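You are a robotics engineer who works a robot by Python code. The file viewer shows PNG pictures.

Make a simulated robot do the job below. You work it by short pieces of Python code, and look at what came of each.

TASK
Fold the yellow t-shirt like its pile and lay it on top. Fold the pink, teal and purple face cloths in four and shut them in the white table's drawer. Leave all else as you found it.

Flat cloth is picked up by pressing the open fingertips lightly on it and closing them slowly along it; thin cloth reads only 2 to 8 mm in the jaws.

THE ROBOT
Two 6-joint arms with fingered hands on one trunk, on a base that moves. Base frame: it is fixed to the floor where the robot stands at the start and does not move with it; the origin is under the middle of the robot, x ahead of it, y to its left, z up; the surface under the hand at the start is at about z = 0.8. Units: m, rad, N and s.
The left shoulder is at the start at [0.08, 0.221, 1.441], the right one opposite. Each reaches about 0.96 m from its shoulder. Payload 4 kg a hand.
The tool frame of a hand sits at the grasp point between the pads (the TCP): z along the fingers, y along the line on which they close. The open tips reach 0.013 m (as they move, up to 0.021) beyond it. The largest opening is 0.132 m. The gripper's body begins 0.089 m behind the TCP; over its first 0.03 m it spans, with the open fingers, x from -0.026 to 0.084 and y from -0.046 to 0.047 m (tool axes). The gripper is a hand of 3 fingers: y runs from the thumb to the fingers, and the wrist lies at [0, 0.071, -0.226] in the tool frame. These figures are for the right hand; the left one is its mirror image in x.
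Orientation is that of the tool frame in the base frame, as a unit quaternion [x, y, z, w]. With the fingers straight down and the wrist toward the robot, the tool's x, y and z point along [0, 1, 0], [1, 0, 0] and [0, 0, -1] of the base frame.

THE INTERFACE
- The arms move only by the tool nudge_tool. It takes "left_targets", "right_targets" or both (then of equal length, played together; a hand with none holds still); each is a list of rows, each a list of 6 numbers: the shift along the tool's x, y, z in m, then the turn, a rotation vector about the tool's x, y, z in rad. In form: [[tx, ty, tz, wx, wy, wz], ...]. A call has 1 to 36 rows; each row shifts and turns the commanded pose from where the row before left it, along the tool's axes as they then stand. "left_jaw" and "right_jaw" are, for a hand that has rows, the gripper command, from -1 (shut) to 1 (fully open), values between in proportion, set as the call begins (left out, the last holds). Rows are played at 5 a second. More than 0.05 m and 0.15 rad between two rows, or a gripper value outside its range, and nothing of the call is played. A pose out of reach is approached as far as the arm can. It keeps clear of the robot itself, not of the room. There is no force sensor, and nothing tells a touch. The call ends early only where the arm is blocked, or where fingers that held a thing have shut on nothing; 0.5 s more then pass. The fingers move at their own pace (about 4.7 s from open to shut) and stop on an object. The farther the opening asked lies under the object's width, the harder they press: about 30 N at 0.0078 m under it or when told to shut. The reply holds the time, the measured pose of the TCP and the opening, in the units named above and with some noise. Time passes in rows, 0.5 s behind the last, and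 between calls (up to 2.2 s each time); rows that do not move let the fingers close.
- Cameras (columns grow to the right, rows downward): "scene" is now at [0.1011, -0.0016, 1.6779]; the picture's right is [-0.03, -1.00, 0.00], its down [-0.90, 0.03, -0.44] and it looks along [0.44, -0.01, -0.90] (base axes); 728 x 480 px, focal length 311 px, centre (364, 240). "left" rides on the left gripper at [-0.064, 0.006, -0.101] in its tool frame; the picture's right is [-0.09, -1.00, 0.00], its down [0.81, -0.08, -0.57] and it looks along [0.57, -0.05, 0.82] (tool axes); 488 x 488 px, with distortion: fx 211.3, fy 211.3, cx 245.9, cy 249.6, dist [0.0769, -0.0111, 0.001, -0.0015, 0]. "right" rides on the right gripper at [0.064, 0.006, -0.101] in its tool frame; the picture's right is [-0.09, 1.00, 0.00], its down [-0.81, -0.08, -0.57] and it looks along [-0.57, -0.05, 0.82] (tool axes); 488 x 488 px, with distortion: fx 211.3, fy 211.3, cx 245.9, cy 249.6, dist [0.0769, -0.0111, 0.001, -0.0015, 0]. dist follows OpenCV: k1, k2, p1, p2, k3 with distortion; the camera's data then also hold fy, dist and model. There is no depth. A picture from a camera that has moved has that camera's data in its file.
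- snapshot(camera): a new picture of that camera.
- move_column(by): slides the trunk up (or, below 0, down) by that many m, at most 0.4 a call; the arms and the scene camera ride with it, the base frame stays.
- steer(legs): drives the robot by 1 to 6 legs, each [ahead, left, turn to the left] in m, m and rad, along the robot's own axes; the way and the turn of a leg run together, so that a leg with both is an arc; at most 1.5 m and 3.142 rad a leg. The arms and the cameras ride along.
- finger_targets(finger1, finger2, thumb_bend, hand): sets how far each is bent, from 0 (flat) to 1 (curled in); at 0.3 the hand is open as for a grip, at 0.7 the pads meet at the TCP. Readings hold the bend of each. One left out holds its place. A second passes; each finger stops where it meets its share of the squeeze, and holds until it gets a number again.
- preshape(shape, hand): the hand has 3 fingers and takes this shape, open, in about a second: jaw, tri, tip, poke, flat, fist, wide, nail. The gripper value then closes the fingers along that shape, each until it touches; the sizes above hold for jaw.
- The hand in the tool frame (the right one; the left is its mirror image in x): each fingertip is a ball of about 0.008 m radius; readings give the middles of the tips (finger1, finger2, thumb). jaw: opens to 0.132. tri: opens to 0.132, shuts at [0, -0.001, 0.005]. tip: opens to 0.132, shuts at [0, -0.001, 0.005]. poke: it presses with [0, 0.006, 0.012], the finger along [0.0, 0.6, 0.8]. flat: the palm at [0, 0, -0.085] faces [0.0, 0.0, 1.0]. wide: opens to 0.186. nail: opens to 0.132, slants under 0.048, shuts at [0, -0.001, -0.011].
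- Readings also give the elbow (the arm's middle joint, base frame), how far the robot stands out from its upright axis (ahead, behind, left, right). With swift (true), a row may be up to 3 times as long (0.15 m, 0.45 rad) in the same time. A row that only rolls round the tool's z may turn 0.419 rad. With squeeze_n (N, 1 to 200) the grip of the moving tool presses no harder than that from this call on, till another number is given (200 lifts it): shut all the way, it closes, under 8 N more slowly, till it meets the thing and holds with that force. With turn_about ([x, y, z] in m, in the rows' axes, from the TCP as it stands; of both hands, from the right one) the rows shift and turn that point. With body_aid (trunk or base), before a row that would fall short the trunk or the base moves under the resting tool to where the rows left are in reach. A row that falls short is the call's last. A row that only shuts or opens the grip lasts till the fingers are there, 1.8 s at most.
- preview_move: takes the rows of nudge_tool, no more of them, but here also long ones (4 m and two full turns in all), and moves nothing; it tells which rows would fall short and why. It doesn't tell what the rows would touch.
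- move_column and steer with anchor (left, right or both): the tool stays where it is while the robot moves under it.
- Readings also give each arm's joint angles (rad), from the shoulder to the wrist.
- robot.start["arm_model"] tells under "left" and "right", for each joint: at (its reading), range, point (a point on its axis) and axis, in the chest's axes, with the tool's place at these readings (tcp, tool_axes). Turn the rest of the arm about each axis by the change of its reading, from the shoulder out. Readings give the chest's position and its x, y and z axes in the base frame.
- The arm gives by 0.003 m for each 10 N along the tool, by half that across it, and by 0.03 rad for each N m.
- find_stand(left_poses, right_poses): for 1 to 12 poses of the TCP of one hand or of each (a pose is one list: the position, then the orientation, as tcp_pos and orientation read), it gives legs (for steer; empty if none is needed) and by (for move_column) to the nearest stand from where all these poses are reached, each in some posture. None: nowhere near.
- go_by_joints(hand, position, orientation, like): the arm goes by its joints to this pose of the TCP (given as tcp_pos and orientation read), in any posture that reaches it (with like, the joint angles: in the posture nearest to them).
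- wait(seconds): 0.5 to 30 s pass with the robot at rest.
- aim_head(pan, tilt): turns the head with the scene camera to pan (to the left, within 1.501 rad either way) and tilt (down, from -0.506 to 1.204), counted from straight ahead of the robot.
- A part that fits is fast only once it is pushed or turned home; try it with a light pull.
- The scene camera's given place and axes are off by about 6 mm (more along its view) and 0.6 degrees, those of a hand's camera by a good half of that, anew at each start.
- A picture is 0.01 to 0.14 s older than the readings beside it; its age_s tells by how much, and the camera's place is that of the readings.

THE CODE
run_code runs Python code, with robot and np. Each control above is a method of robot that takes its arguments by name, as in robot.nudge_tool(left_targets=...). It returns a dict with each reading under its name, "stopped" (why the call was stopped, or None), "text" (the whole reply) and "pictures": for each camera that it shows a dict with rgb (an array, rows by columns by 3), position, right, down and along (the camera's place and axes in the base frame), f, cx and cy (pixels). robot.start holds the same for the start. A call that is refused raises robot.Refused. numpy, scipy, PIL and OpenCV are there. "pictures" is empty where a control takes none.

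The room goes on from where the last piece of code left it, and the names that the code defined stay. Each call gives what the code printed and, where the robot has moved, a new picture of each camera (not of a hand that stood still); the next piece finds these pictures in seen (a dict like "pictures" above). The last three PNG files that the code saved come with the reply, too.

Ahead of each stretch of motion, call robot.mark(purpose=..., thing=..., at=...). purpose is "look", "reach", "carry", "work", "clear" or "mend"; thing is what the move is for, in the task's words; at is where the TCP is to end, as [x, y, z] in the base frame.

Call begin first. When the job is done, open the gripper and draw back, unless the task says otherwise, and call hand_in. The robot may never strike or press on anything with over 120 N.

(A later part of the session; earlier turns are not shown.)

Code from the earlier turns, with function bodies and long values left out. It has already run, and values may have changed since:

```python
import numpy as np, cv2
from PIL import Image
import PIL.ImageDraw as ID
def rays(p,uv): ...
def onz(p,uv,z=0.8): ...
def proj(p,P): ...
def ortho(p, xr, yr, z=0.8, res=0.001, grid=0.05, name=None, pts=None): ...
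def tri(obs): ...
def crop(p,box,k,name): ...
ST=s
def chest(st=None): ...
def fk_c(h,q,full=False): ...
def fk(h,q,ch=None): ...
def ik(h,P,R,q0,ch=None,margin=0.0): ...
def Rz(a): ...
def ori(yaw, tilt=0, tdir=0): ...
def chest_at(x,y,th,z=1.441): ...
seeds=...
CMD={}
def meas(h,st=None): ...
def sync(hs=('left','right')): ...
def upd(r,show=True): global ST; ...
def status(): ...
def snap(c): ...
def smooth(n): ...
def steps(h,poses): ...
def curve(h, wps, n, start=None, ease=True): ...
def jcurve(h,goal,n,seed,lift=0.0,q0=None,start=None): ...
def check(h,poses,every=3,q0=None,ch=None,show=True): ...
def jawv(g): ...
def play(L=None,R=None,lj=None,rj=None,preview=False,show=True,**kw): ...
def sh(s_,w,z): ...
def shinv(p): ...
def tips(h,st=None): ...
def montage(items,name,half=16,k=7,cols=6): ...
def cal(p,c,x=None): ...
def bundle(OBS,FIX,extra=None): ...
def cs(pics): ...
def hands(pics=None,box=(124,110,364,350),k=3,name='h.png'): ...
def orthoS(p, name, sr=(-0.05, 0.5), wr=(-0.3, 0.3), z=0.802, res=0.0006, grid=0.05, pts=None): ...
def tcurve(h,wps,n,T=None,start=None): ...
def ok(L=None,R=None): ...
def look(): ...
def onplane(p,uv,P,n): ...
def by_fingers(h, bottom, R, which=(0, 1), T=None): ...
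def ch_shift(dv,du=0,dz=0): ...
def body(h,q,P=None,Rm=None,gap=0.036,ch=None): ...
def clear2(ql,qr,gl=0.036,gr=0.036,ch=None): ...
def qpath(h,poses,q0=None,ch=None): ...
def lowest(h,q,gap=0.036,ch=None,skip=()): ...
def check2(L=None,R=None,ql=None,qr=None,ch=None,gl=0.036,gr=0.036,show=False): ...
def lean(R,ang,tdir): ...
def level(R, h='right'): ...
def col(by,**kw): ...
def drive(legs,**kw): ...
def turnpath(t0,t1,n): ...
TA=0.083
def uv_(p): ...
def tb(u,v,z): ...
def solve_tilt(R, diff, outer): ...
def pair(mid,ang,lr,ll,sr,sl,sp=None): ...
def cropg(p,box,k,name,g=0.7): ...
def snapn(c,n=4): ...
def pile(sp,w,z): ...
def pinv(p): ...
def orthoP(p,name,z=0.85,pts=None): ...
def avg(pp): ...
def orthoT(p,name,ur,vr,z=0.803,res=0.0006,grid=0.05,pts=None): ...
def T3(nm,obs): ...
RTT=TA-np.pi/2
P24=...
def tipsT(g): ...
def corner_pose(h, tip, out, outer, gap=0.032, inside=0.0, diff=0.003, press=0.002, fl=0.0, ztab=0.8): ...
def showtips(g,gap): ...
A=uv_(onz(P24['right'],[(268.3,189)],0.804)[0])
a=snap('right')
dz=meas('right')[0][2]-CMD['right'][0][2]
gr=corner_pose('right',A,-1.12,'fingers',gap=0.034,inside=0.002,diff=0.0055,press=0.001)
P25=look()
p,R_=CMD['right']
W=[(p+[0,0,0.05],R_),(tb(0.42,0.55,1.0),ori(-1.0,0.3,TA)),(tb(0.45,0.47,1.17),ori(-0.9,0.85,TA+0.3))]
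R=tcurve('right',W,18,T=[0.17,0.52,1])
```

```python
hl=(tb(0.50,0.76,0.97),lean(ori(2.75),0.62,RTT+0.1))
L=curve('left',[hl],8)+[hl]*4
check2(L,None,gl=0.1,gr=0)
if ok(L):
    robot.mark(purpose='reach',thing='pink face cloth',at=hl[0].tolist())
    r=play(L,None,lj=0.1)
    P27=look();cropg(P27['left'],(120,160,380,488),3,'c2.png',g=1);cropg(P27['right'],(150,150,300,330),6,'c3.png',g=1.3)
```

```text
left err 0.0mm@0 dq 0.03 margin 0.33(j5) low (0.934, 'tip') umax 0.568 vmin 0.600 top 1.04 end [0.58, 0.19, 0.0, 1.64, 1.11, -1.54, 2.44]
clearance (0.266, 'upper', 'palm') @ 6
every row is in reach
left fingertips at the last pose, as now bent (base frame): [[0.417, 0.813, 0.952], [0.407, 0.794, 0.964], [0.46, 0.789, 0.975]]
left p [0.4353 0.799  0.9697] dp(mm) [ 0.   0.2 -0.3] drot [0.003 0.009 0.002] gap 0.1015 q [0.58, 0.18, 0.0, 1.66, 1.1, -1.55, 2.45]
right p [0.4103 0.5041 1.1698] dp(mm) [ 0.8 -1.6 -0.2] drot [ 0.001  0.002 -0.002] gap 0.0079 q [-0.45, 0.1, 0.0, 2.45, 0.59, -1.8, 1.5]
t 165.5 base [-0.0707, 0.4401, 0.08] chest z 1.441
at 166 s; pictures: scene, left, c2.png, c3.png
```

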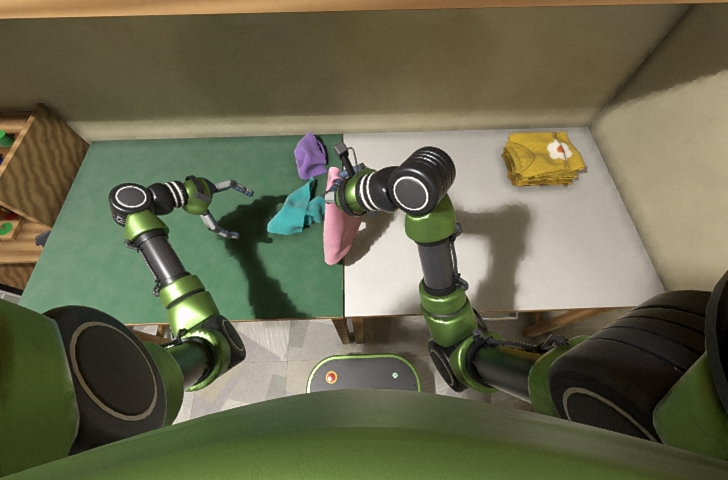

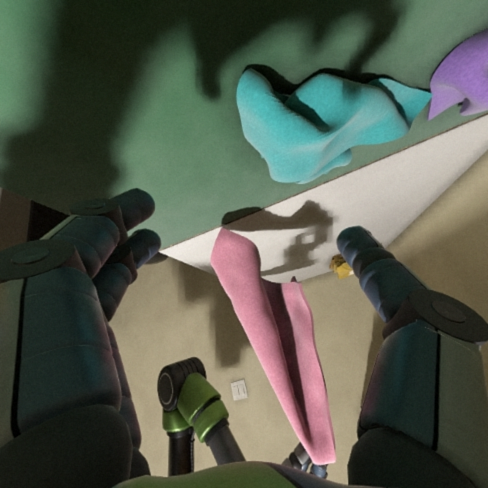

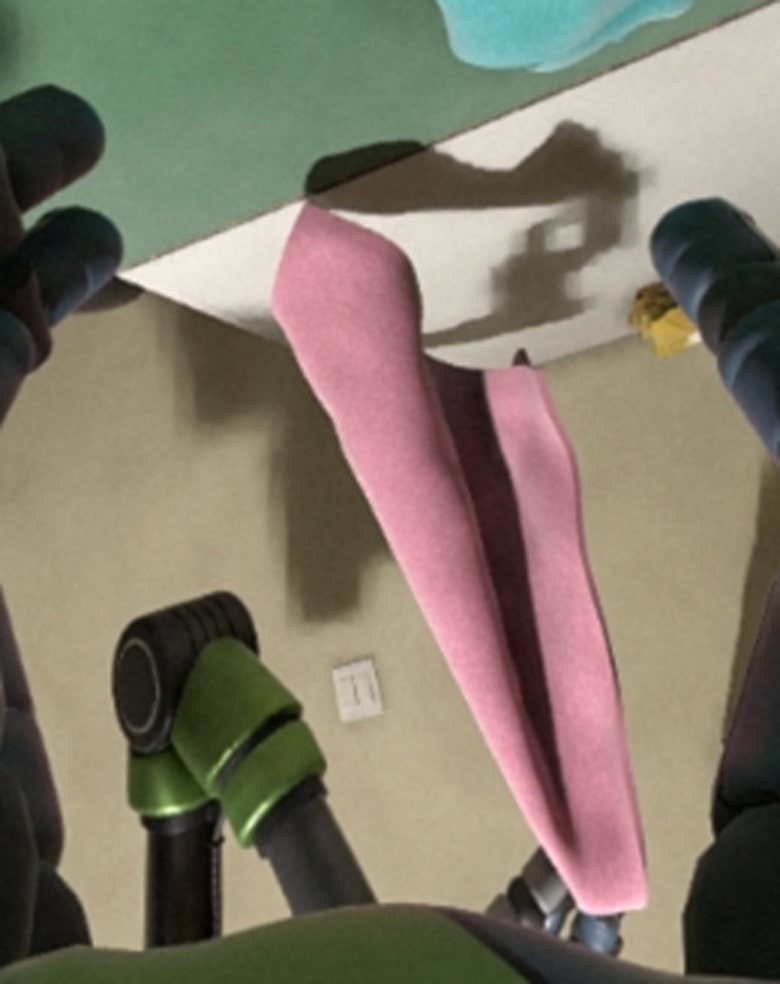

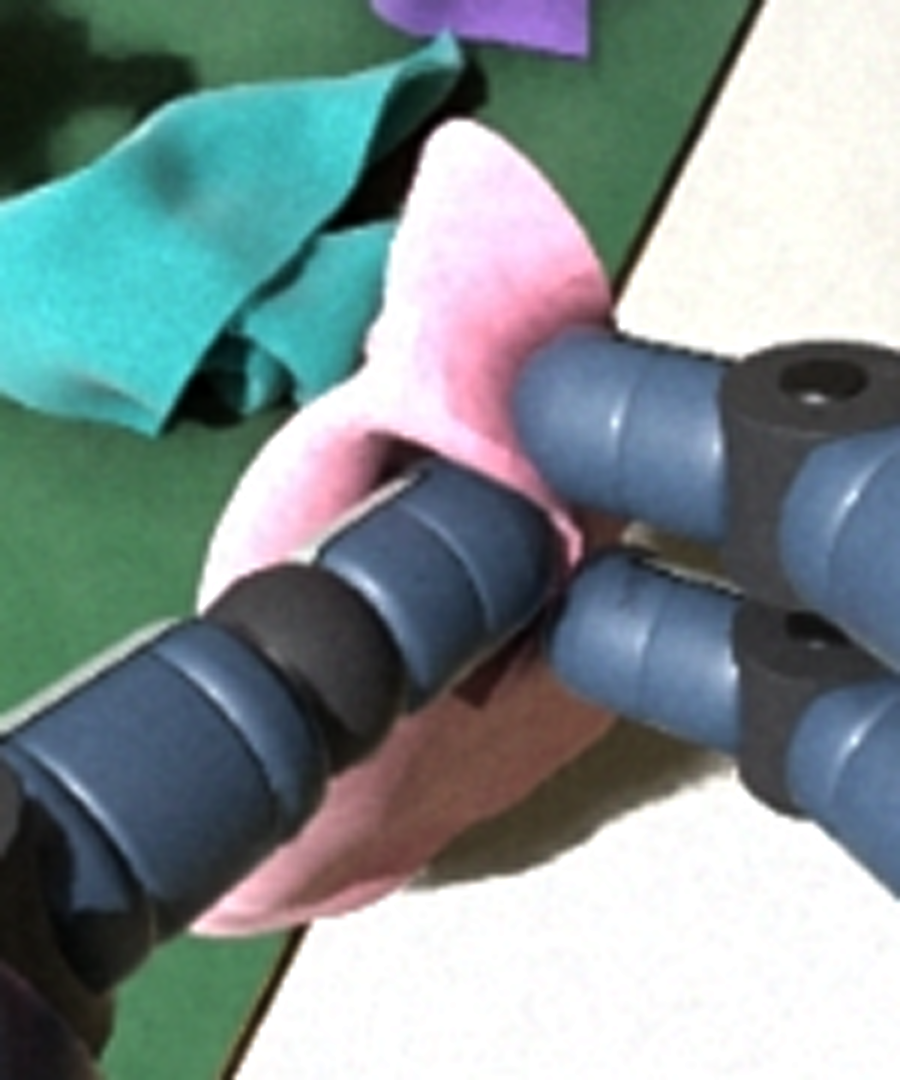

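```python
W=[(tb(0.46,0.42,1.19),ori(-1.7,0.65,TA+0.2)),(tb(0.47,0.37,1.2),ori(-2.5,0.35,TA+0.2))]
R=tcurve('right',W,18)
check2(None,R,gl=0.1,gr=0)
if ok(None,R):
    robot.mark(purpose='work',thing='pink face cloth',at=W[-1][0].tolist())
    r=play(None,R)
    robot.wait(seconds=1.0)
    P28=look();cropg(P28['scene'],(310,120,470,320),6,'c1.png',g=1.2);cropg(P28['left'],(160,200,360,488),4,'c2.png',g=1)
```

```text
right err 0.0mm@7 dq 0.11 margin 0.06(j3) low (1.013, 'fore') umax 0.499 vmin 0.158 top 0.00 end [-0.3, 0.26, 0.0, 2.47, 0.15, -1.71, 2.94]
clearance (0.269, 'upper', 'palm') @ 0
every row is in reach
right fingertips at the last pose, as now bent (base frame): [[0.448, 0.398, 1.199], [0.434, 0.417, 1.197], [0.451, 0.416, 1.204]]
left p [0.4352 0.7989 0.9698] dp(mm) [-0.1  0.1 -0.2] drot [0.003 0.009 0.002] gap 0.1015 q [0.58, 0.18, 0.0, 1.66, 1.11, -1.55, 2.45]
right p [0.4381 0.4054 1.1993] dp(mm) [ 0.4 -2.3 -0.7] drot [ 0.005  0.002 -0.005] gap 0.0076 q [-0.3, 0.26, 0.0, 2.49, 0.15, -1.72, 2.94]
t 169.5 base [-0.0707, 0.4401, 0.08] chest z 1.441
at 171 s; pictures: scene, right, c1.png, c2.png
```

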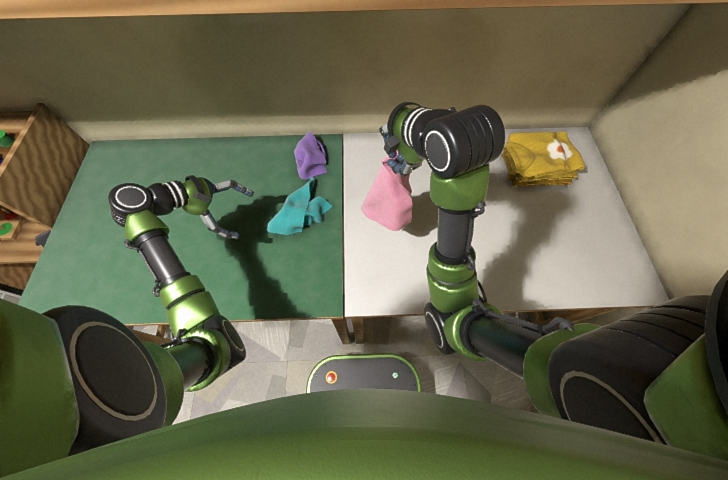

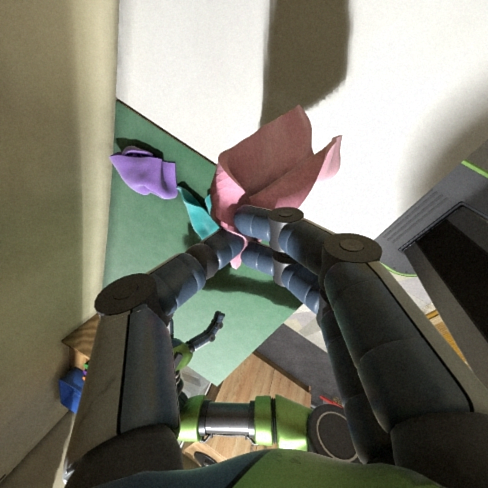

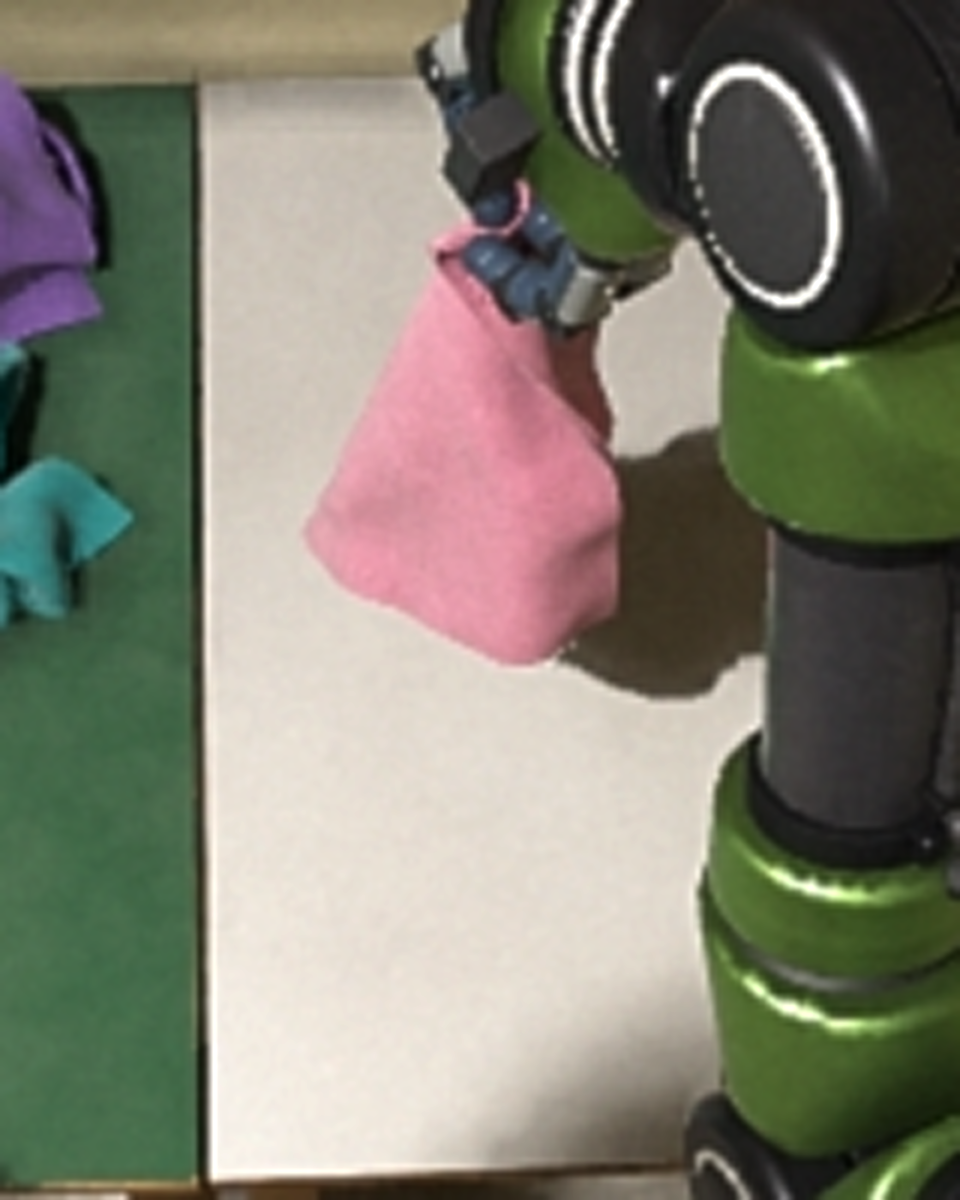

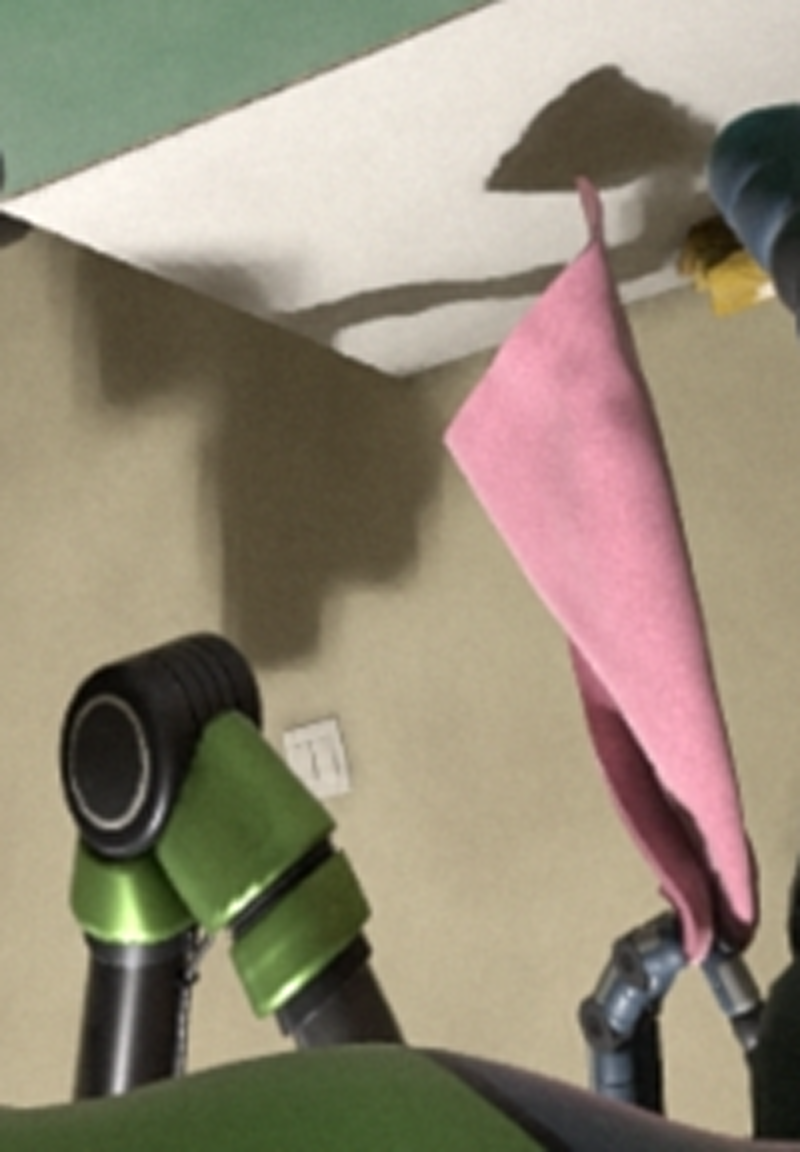

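```python
def epi(pa,uv,pb,dr,zs=np.linspace(0.8,1.25,10)):
    pts=np.array([onz(pa,[uv],z)[0] for z in zs]);return proj(pb,pts),zs
def epishow(pa,uvs,pb,box,k,name,zs=np.arange(0.8,1.21,0.05),g=1.0,byrange=None):
    x0,y0,x1,y1=box
    a=cv2.resize(np.ascontiguousarray(pb['rgb'][y0:y1,x0:x1]),None,fx=k,fy=k,interpolation=cv2.INTER_CUBIC)
    im=Image.fromarray((255*(a/255.)**g).astype(np.uint8));dr=ID.Draw(im)
    for uv,col_ in zip(uvs,('red','blue','yellow','cyan','lime')):
        pts=np.array([onz(pa,[uv],z)[0] for z in zs]) if byrange is None else np.array(pa['position'])+rays(pa,[uv])*np.array(byrange)[:,None]
        q=(proj(pb,pts)-[x0,y0]+0.5)*k
        dr.line([tuple(t) for t in q],fill=col_,width=1)
        for t,P in zip(q,pts): dr.ellipse([t[0]-2,t[1]-2,t[0]+2,t[1]+2],fill=col_);dr.text((t[0]+3,t[1]),f'{P[2]:.2f}',fill=col_)
    im.save(name)
uvs=[(341,135.5),(298,106),(319,180)]
epishow(P28['right'],uvs,P28['scene'],(340,140,450,250),8,'e1.png')
epishow(P28['right'],uvs,P28['left'],(200,220,380,460),4,'e2.png')
cropg(P28['right'],(190,80,370,280),5,'c3.png',g=0.8)
```

```text
at 171 s; pictures: e1.png, e2.png, c3.png
```

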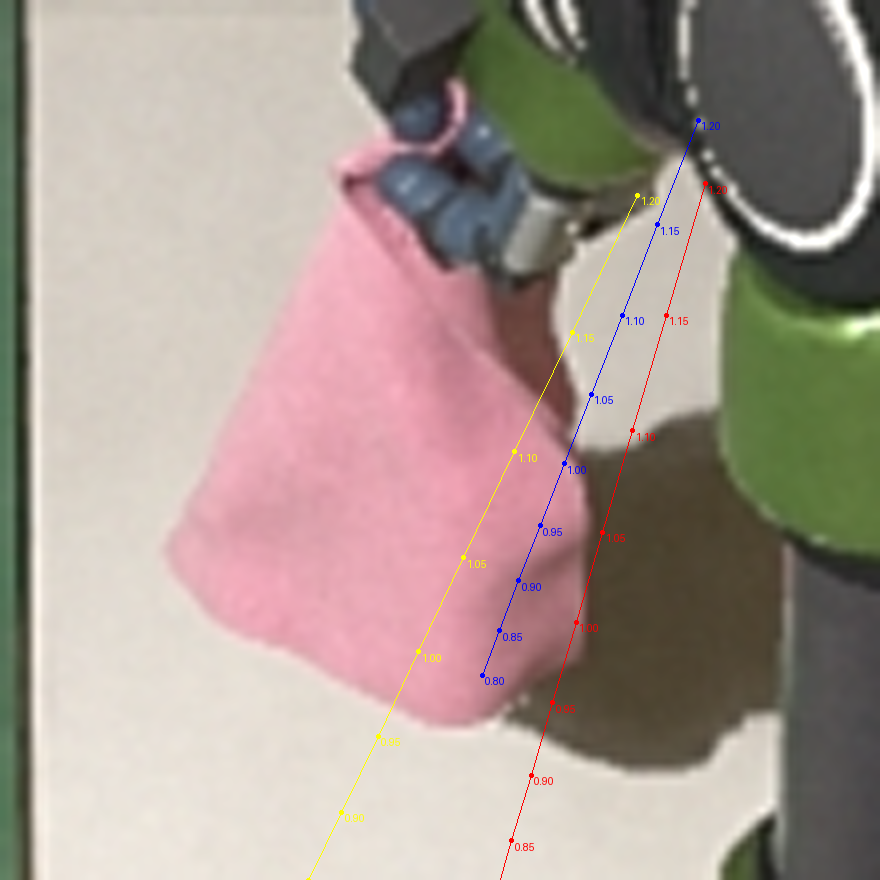

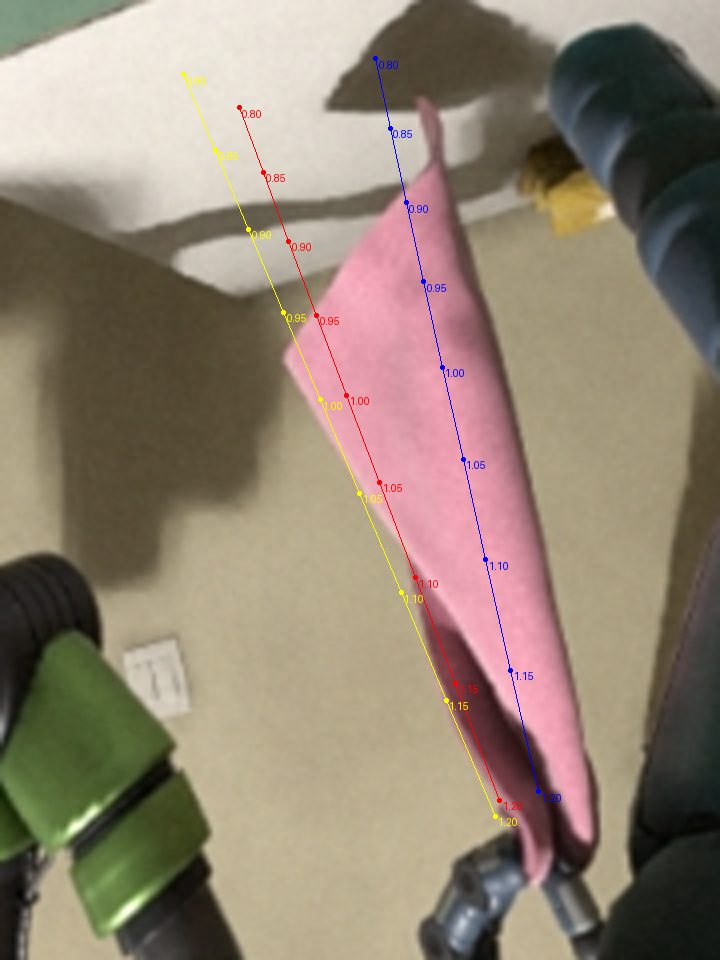

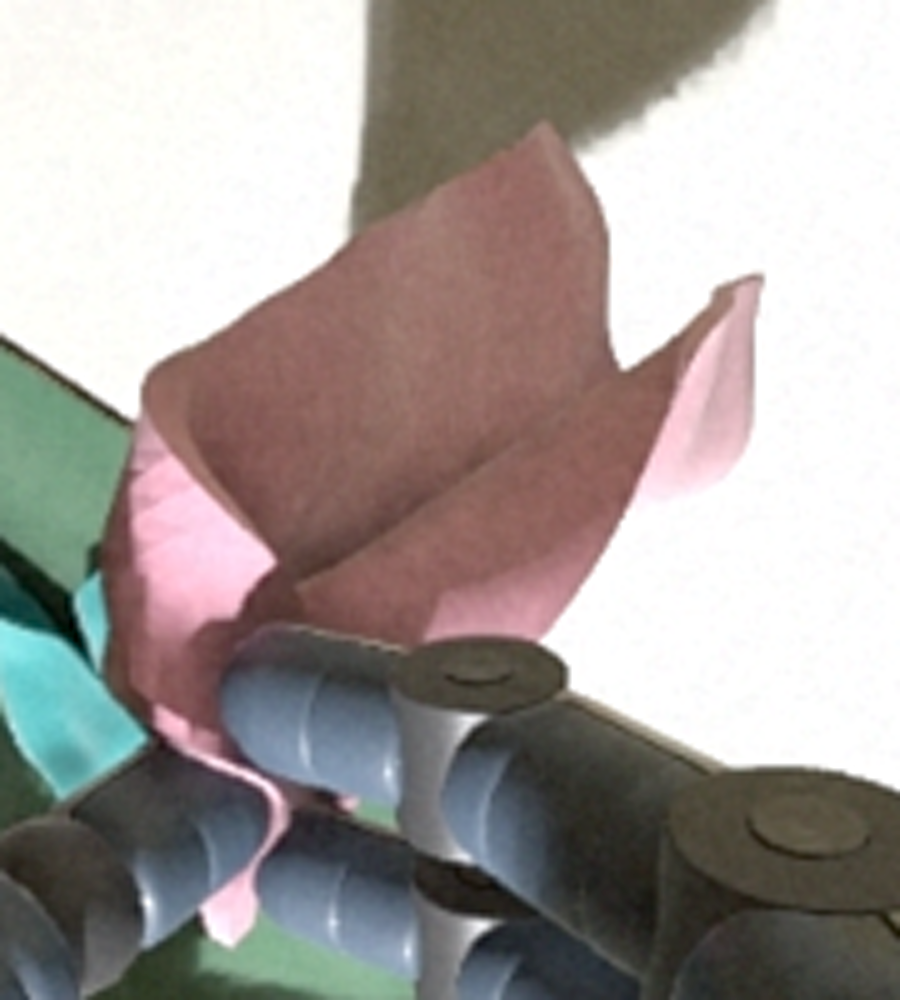

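```python
D=T3('D',[(P28['right'],(341,135.5)),(P28['scene'],(411.8,222))])
T3('bulge',[(P28['right'],(322,179)),(P28['scene'],(396,230.5)),(P28['left'],(271.5,309.5))])
for z in (0.95,0.97): print('B?',uv_(onz(P28['right'],[(298,106)],z)[0]))
for u in (0.46,0.52):
  for yaw in (0,0.45,0.9):
    row=[]
    for ln in (0.5,0.7,0.9,1.1,1.3):
        q,e=ik('right',tb(u,0.36,1.18),ori(yaw,ln,TA+0.3),seeds[0]);w=uv_(fk('right',q)[2][5]);row.append(f'{ln}:{e*1000:.0f} q3 {q[3]:.2f} w{w[0]:.2f},{w[2]:.2f}')
    print(u,yaw,' | '.join(row))
```

```text
D [0.455 0.31  0.979] [[1.6, -1.4], [-0.8, -0.2]]
bulge [0.438 0.357 0.974] [[6.6, -2.5], [-2.8, -1.3], [0.8, -0.3]]
B? [0.524 0.31  0.95 ]
B? [0.521 0.31  0.97 ]
0.46 0 0.5:165 q3 2.38 w0.33,1.27 | 0.7:117 q3 2.44 w0.32,1.29 | 0.9:70 q3 2.50 w0.30,1.30 | 1.1:22 q3 2.55 w0.29,1.32 | 1.3:6 q3 2.57 w0.28,1.30
0.46 0.45 0.5:177 q3 2.38 w0.32,1.26 | 0.7:128 q3 2.44 w0.31,1.28 | 0.9:79 q3 2.50 w0.30,1.30 | 1.1:30 q3 2.55 w0.29,1.31 | 1.3:8 q3 2.57 w0.28,1.30
0.46 0.9 0.5:157 q3 2.38 w0.33,1.28 | 0.7:110 q3 2.44 w0.31,1.29 | 0.9:63 q3 2.50 w0.29,1.31 | 1.1:16 q3 2.55 w0.28,1.32 | 1.3:3 q3 2.57 w0.26,1.30
0.52 0 0.5:162 q3 2.16 w0.41,1.28 | 0.7:115 q3 2.24 w0.39,1.29 | 0.9:67 q3 2.32 w0.37,1.31 | 1.1:19 q3 2.38 w0.36,1.32 | 1.3:0 q3 2.42 w0.34,1.30
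0.52 0.45 0.5:173 q3 2.16 w0.40,1.27 | 0.7:124 q3 2.25 w0.38,1.29 | 0.9:75 q3 2.32 w0.36,1.30 | 1.1:26 q3 2.39 w0.35,1.32 | 1.3:0 q3 2.43 w0.33,1.31
0.52 0.9 0.5:148 q3 2.16 w0.41,1.29 | 0.7:102 q3 2.25 w0.38,1.30 | 0.9:56 q3 2.32 w0.36,1.31 | 1.1:9 q3 2.39 w0.34,1.33 | 1.3:0 q3 2.43 w0.32,1.30
at 171 s; pictures: none, as the robot has not moved
```

```python
goal=(tb(0.58,0.38,1.19),ori(0.25,1.35,0.25))
qg,e=ik('right',*goal,seeds[0]);print(qg,e)
R=jcurve('right',goal,26,qg)
print([uv_(p).tolist() for p,_ in R[::4]],np.linalg.norm(steps('right',R)[:,3:],axis=1).max())
R=tcurve('right',[(tb(0.5,0.375,1.195),ori(-1.65,0.65,0.2)),(tb(0.55,0.38,1.19),ori(-0.7,1.1,0.25)),goal],26)
check2(None,R,gl=0.1,gr=0);print(np.linalg.norm(steps('right',R)[:,3:],axis=1).max())
if ok(None,R):
    robot.mark(purpose='work',thing='pink face cloth',at=goal[0].tolist())
    r=play(None,R)
    P29=look();cropg(P29['scene'],(310,100,470,300),6,'c1.png',g=1.2);cropg(P29['left'],(180,200,400,488),4,'c2.png',g=1)
```

```text
[-0.3445  0.1565  0.      2.2606 -0.1072 -1.7729  0.1189] 4.396471750586037e-10
[[0.471, 0.368, 1.199], [0.491, 0.335, 1.193], [0.519, 0.308, 1.197], [0.546, 0.302, 1.208], [0.569, 0.317, 1.214], [0.581, 0.347, 1.209], [0.58, 0.378, 1.191]] 0.12452412374035142
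right err 0.0mm@0 dq 0.15 margin 0.08(j6) low (1.017, 'fore') umax 0.597 vmin 0.158 top 1.25 end [-0.34, 0.16, 0.0, 2.26, -0.11, -1.77, 0.12]
clearance (0.302, 'upper', 'upper') @ 0
0.1342344584664427
every row is in reach
right fingertips at the last pose, as now bent (base frame): [[0.546, 0.437, 1.185], [0.551, 0.413, 1.186], [0.544, 0.424, 1.173]]
left p [0.4352 0.7989 0.9698] dp(mm) [-0.1  0.1 -0.2] drot [0.003 0.009 0.002] gap 0.1015 q [0.58, 0.18, 0.0, 1.66, 1.1, -1.55, 2.45]
right p [0.5471 0.4243 1.1887] dp(mm) [ 0.6 -2.5 -1.3] drot [ 0.005 -0.003  0.001] gap 0.0072 q [-0.34, 0.14, 0.0, 2.28, -0.1, -1.77, 0.12]
t 177.0 base [-0.0707, 0.4401, 0.08] chest z 1.441
at 177 s; pictures: scene, right, c1.png, c2.png
```

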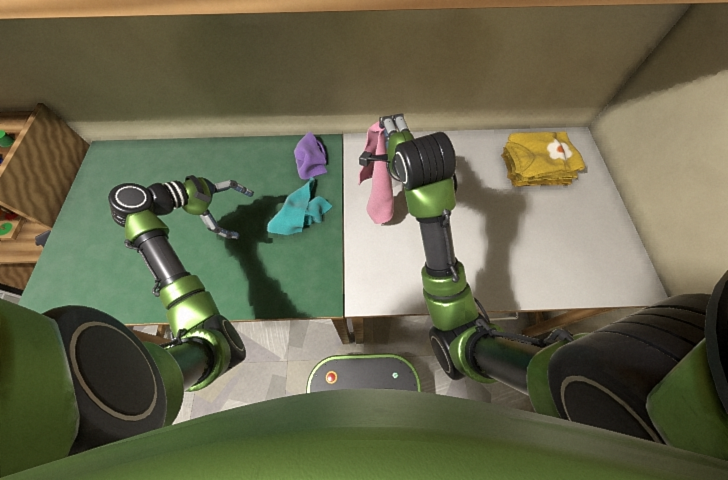

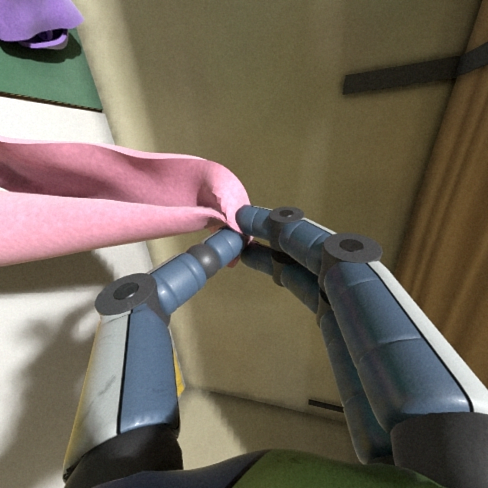

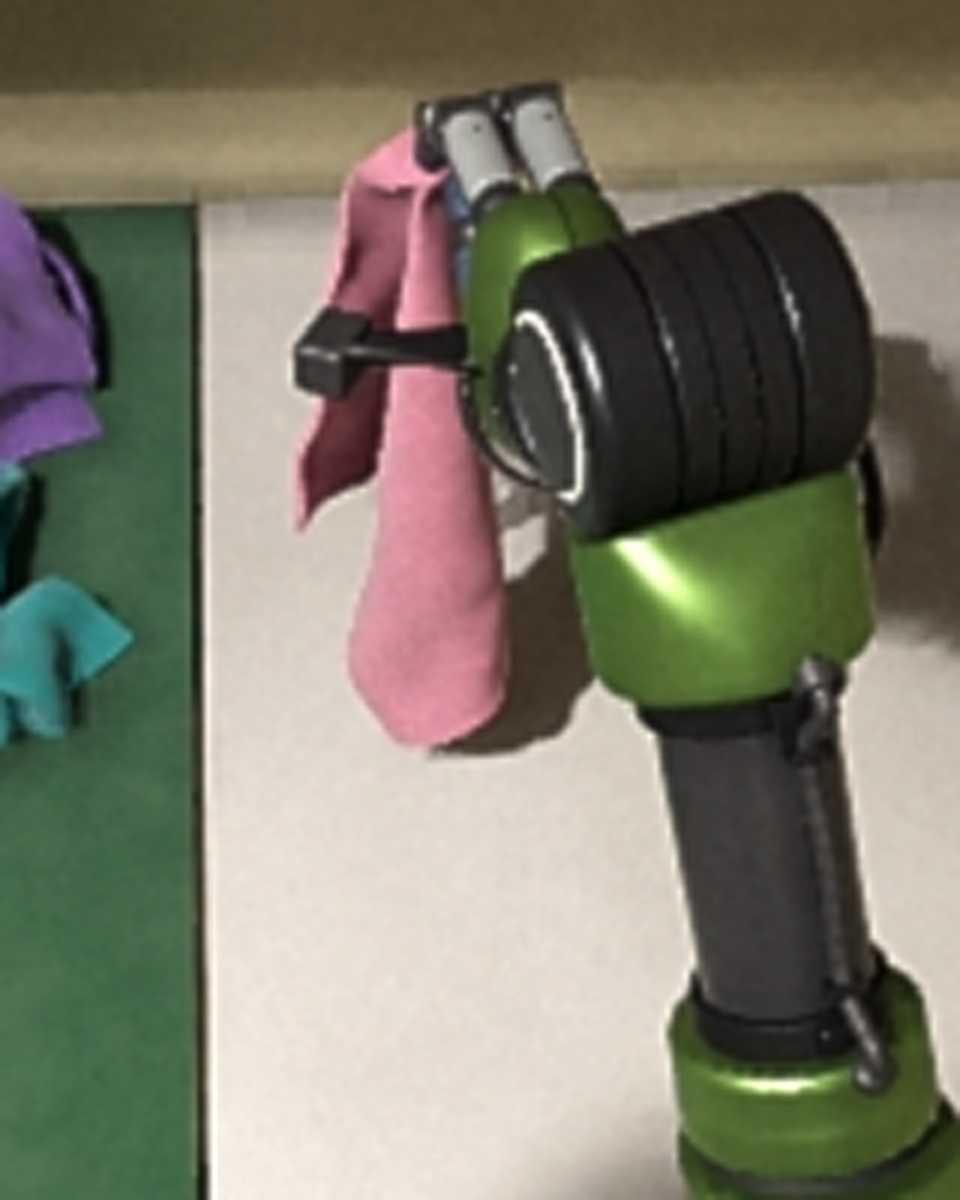

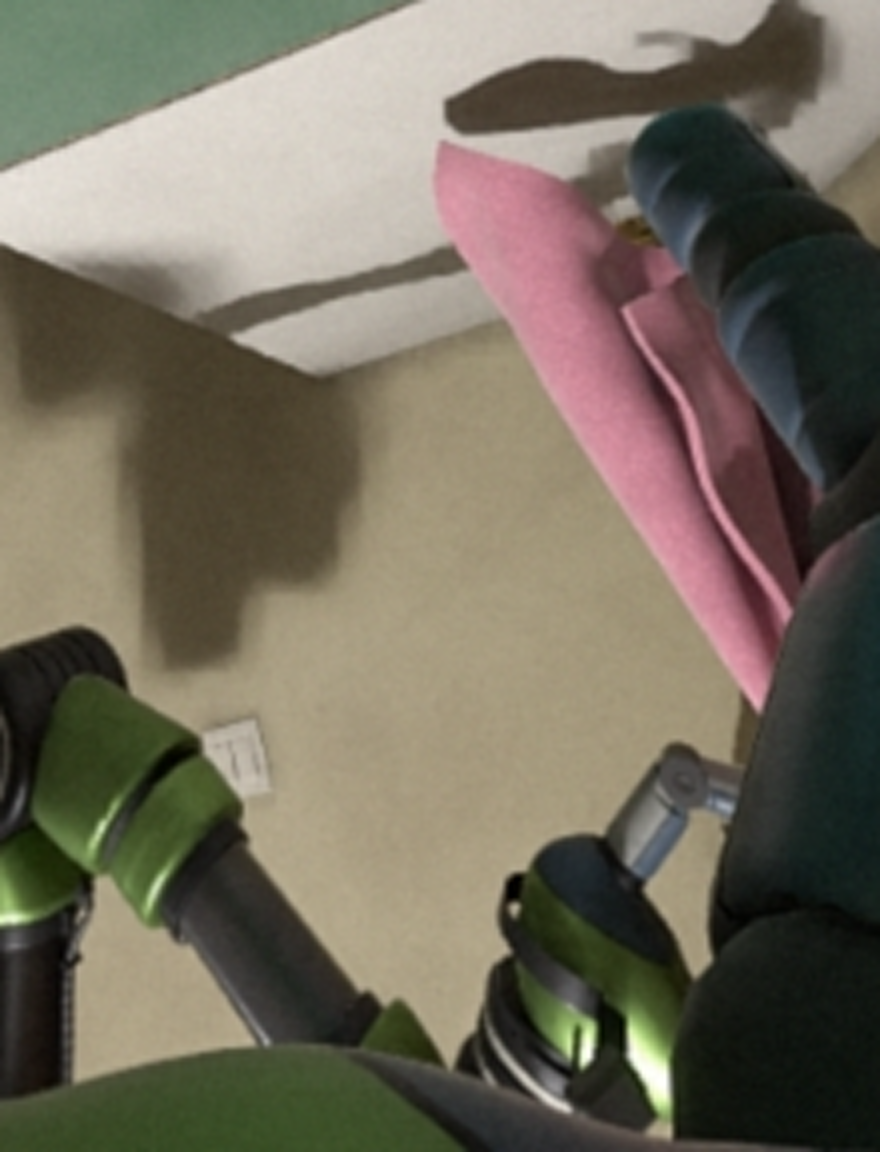

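```python
P29=look()
Bc=T3('B',[(P29['scene'],(359.7,188.3)),(P29['left'],(335.3,277.3))])
epishow(P29['scene'],[(359.7,188.3),(359.3,180),(372.3,179),(366,165)],P29['left'],(290,230,400,400),6,'e1.png',zs=np.arange(0.9,1.15,0.02))
```

```text
B [0.58  0.44  0.959] [[-0.0, -0.6], [-1.0, -0.3]]
at 180 s; pictures: e1.png
```

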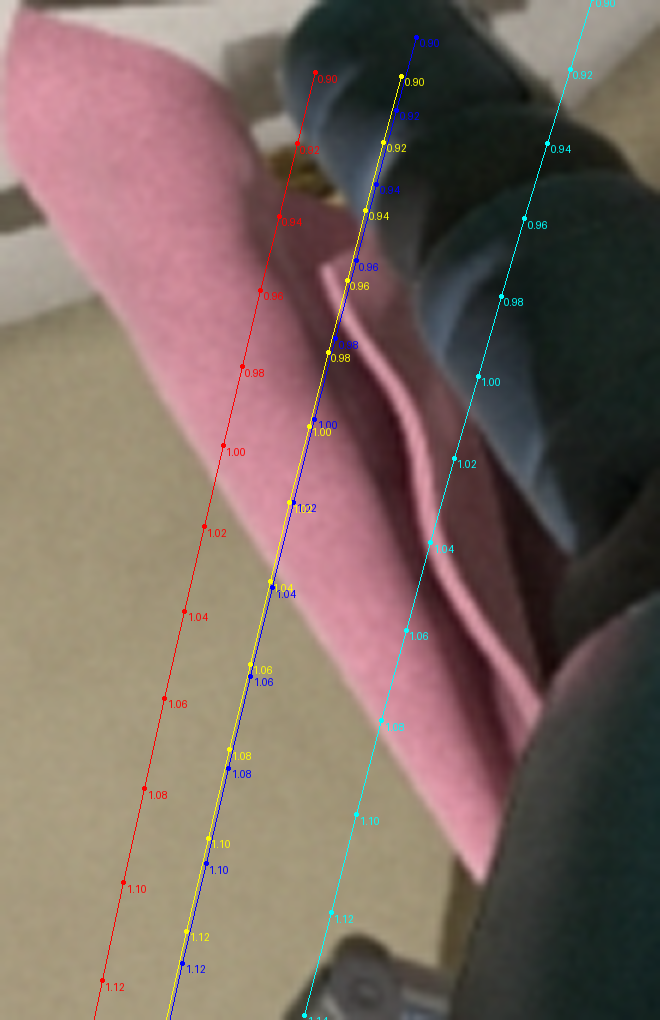

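```python
def strip(cam,box,k,n,name):
    ps=[cal(snap(cam),cam) for _ in range(n)];x0,y0,x1,y1=box
    Image.fromarray(np.hstack([cv2.resize(np.ascontiguousarray(p['rgb'][y0:y1,x0:x1]),None,fx=k,fy=k,interpolation=cv2.INTER_CUBIC) for p in ps])).save(name);return ps
ls=strip('left',(310,240,380,330),6,3,'c1.png')
ss=strip('scene',(345,150,405,230),7,3,'c2.png')
```

```text
at 180 s; pictures: c1.png, c2.png
```

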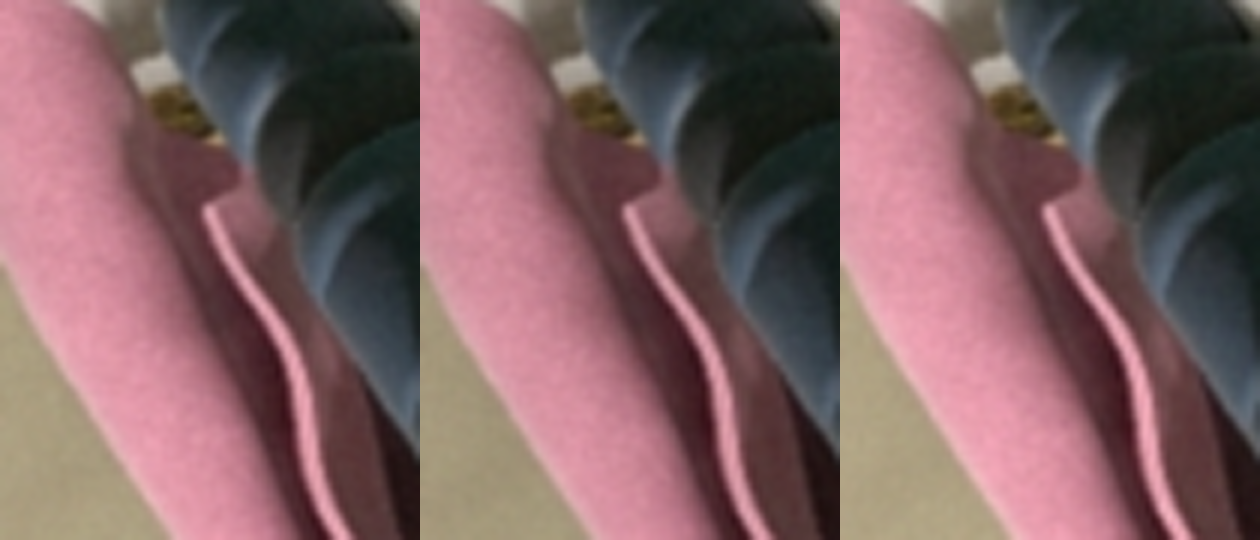

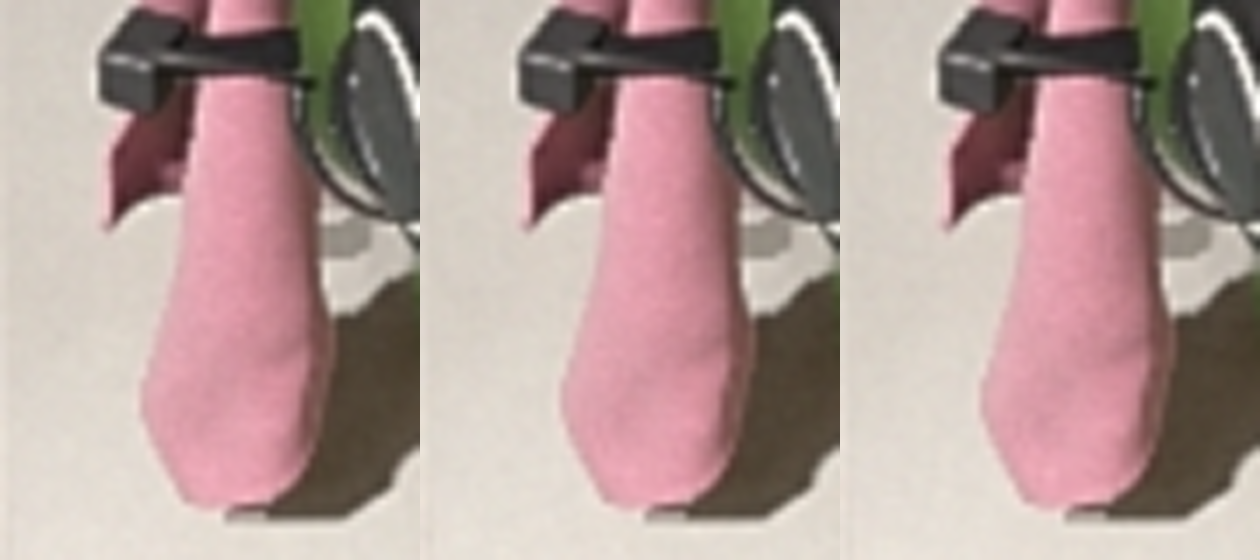

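```python
Bc=T3('B',[(ss[-1],(359.6,182.5)),(ls[-1],(343.7,274.2))])
T3('edge',[(ss[-1],(360.3,173)),(ls[-1],(355.5,292))]);T3('edge',[(ss[-1],(360.3,173)),(ls[-1],(358,298))])
print('bottom edge',uv_(onz(ss[-1],[(366,178.3)],0.953)[0]),uv_(onz(ss[-1],[(370.5,177.3)],0.95)[0]),'tube',uv_(onz(ss[-1],[(370.5,185)],0.97)[0]))
def point(head,elev,ydir):
    # fingers point along heading (table frame) and elevation; tool y as near as may be to ydir
    z=np.array([np.cos(head+TA)*np.cos(elev),np.sin(head+TA)*np.cos(elev),np.sin(elev)]);y=Rz(TA)@np.array(ydir,float);y=y-z*(y@z);y/=np.linalg.norm(y)
    return np.array([np.cross(y,z),y,z]).T
Rg=point(-1.1,-0.1,[-1,-0.5,0])
pg=Bc+0.017*Rg[:,2]+[0,0,0.018]+tb(0.006,0,0)
pre=(pg-0.075*Rg[:,2],Rg)
L=curve('left',[(pg-0.16*Rg[:,2]+[0,0,0.0],Rg),pre],16)
check2(L+curve('left',[(pg,Rg)],5,start=pre),None,gl=0.05,gr=0,show=True)
print(uv_(pg));ok(L)
```

```text
B [0.597 0.44  0.959] [[0.0, 0.1], [0.1, 0.0]]
edge [0.603 0.437 0.995] [[0.0, 0.2], [0.3, 0.1]]
edge [0.6   0.438 1.003] [[-0.1, -0.9], [-1.6, -0.5]]
bottom edge [0.617 0.421 0.953] [0.622 0.408 0.95 ] tube [0.581 0.41  0.97 ]
left err 11.7mm@11 dq 0.14 margin 0.00(j6) low (0.902, 'cam') umax 0.651 vmin 0.396 top 1.03 end [-0.19, 0.08, 0.0, 1.39, 1.68, -0.21, 2.95]
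clearance (0.16, 'finger', 'finger') @ 20
0 [ 0.58  0.19  0.    1.64  1.12 -1.53  2.45] [-0.34  0.14  0.    2.28 -0.1  -1.77  0.12] (0.302, 'upper', 'upper')
3 [ 0.57  0.12  0.    1.66  1.21 -1.41  2.65] [-0.34  0.14  0.    2.28 -0.1  -1.77  0.12] (0.302, 'upper', 'upper')
6 [ 0.49  0.02  0.    1.68  1.31 -1.16  2.87] [-0.34  0.14  0.    2.28 -0.1  -1.77  0.12] (0.296, 'tip', 'cam')
9 [ 0.33 -0.08  0.    1.66  1.45 -0.82  3.  ] [-0.34  0.14  0.    2.28 -0.1  -1.77  0.12] (0.25, 'tip', 'cam')
12 [ 0.09 -0.09  0.    1.59  1.61 -0.49  3.  ] [-0.34  0.14  0.    2.28 -0.1  -1.77  0.12] (0.199, 'tip', 'finger')
15 [-0.03 -0.03  0.    1.52  1.62 -0.37  3.  ] [-0.34  0.14  0.    2.28 -0.1  -1.77  0.12] (0.18, 'tip', 'finger')
18 [-0.13  0.04  0.    1.44  1.62 -0.26  3.  ] [-0.34  0.14  0.    2.28 -0.1  -1.77  0.12] (0.167, 'tip', 'finger')
[0.611 0.425 0.976]
left hand would fall short: row 10, 11 (row 10: joint 6 at its end (1 is at the shoulder); short by 0.012 m and 0.052 rad; another posture of the arm reaches the last pose; with body_aid the robot looks for a place from which the rows are in reach)
left fingertips at the last pose, as now bent (base frame): [[0.488, 0.503, 0.97], [0.489, 0.502, 0.994], [0.587, 0.566, 0.982]]
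at 180 s; pictures: scene
```

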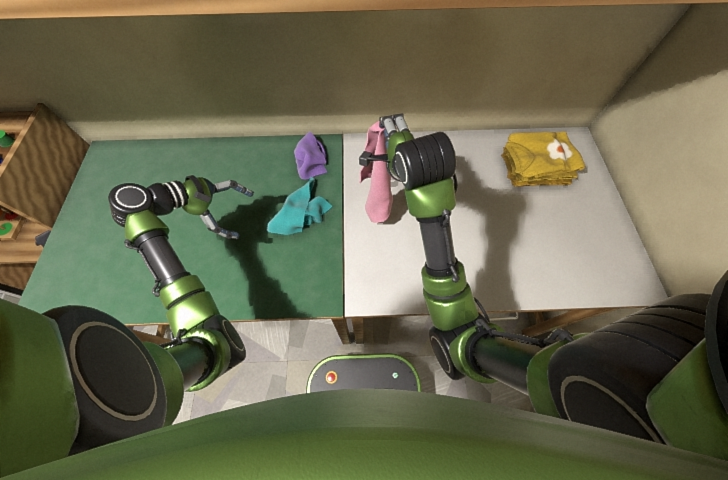

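```python
Rg=point(-0.95,-0.08,[1,0.5,0])
pg=Bc+0.019*Rg[:,2]+[0,0,0.019]
pre=(pg-0.07*Rg[:,2],Rg)
qg,e=ik('left',*pre,[0,0,0,1.6,1.2,-1.6,0]);print(qg,e)
L=jcurve('left',pre,22,qg)
print([uv_(p).tolist() for p,_ in L[::3]],np.linalg.norm(steps('left',L)[:,3:],axis=1).max())
check2(L+curve('left',[(pg,Rg)],5,start=pre),None,gl=0.07,gr=0)
if ok(L):
    robot.mark(purpose='reach',thing='pink face cloth',at=pg.tolist())
    r=play(L,None,lj=0.045)
    P30=look();cropg(P30['scene'],(290,110,420,250),7,'c1.png',g=1.1);cropg(P30['left'],(100,60,400,360),3,'c2.png',g=1)
    print(proj(P30['left'],[Bc,pg]),proj(P30['scene'],[Bc,pg]))
```

```text
[ 0.0819  0.2022  0.      1.2424  1.4806 -1.7194 -0.0949] 1.494405731498214e-11
[[0.501, 0.759, 0.968], [0.516, 0.739, 0.949], [0.54, 0.707, 0.933], [0.563, 0.665, 0.927], [0.581, 0.614, 0.932], [0.587, 0.559, 0.947], [0.578, 0.506, 0.97], [0.568, 0.481, 0.983]] 0.13435465060888263
left err 0.0mm@18 dq 0.13 margin 0.29(j5) low (0.89, 'tip') umax 0.655 vmin 0.387 top 1.07 end [-0.04, 0.33, 0.0, 1.04, 1.5, -1.59, -0.16]
clearance (0.15, 'cam', 'finger') @ 26
every row is in reach
left fingertips at the last pose, as now bent (base frame): [[0.575, 0.559, 0.994], [0.574, 0.562, 0.97], [0.484, 0.486, 0.981]]
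left p [0.5263 0.5272 0.9814] dp(mm) [ 0.4  0.6 -1.2] drot [0.003 0.01  0.002] gap 0.0443 q [0.08, 0.19, 0.0, 1.27, 1.48, -1.72, -0.08]
right p [0.5473 0.4237 1.1889] dp(mm) [ 0.8 -3.1 -1.1] drot [ 0.007 -0.003 -0.002] gap 0.0072 q [-0.34, 0.14, 0.0, 2.28, -0.1, -1.77, 0.12]
t 185.3 base [-0.0707, 0.4401, 0.08] chest z 1.441
[[249.5997 222.2584]
 [251.5592 191.2212]] [[359.4205 182.5863]
 [364.764  175.4774]]
at 185 s; pictures: scene, left, c1.png, c2.png
```

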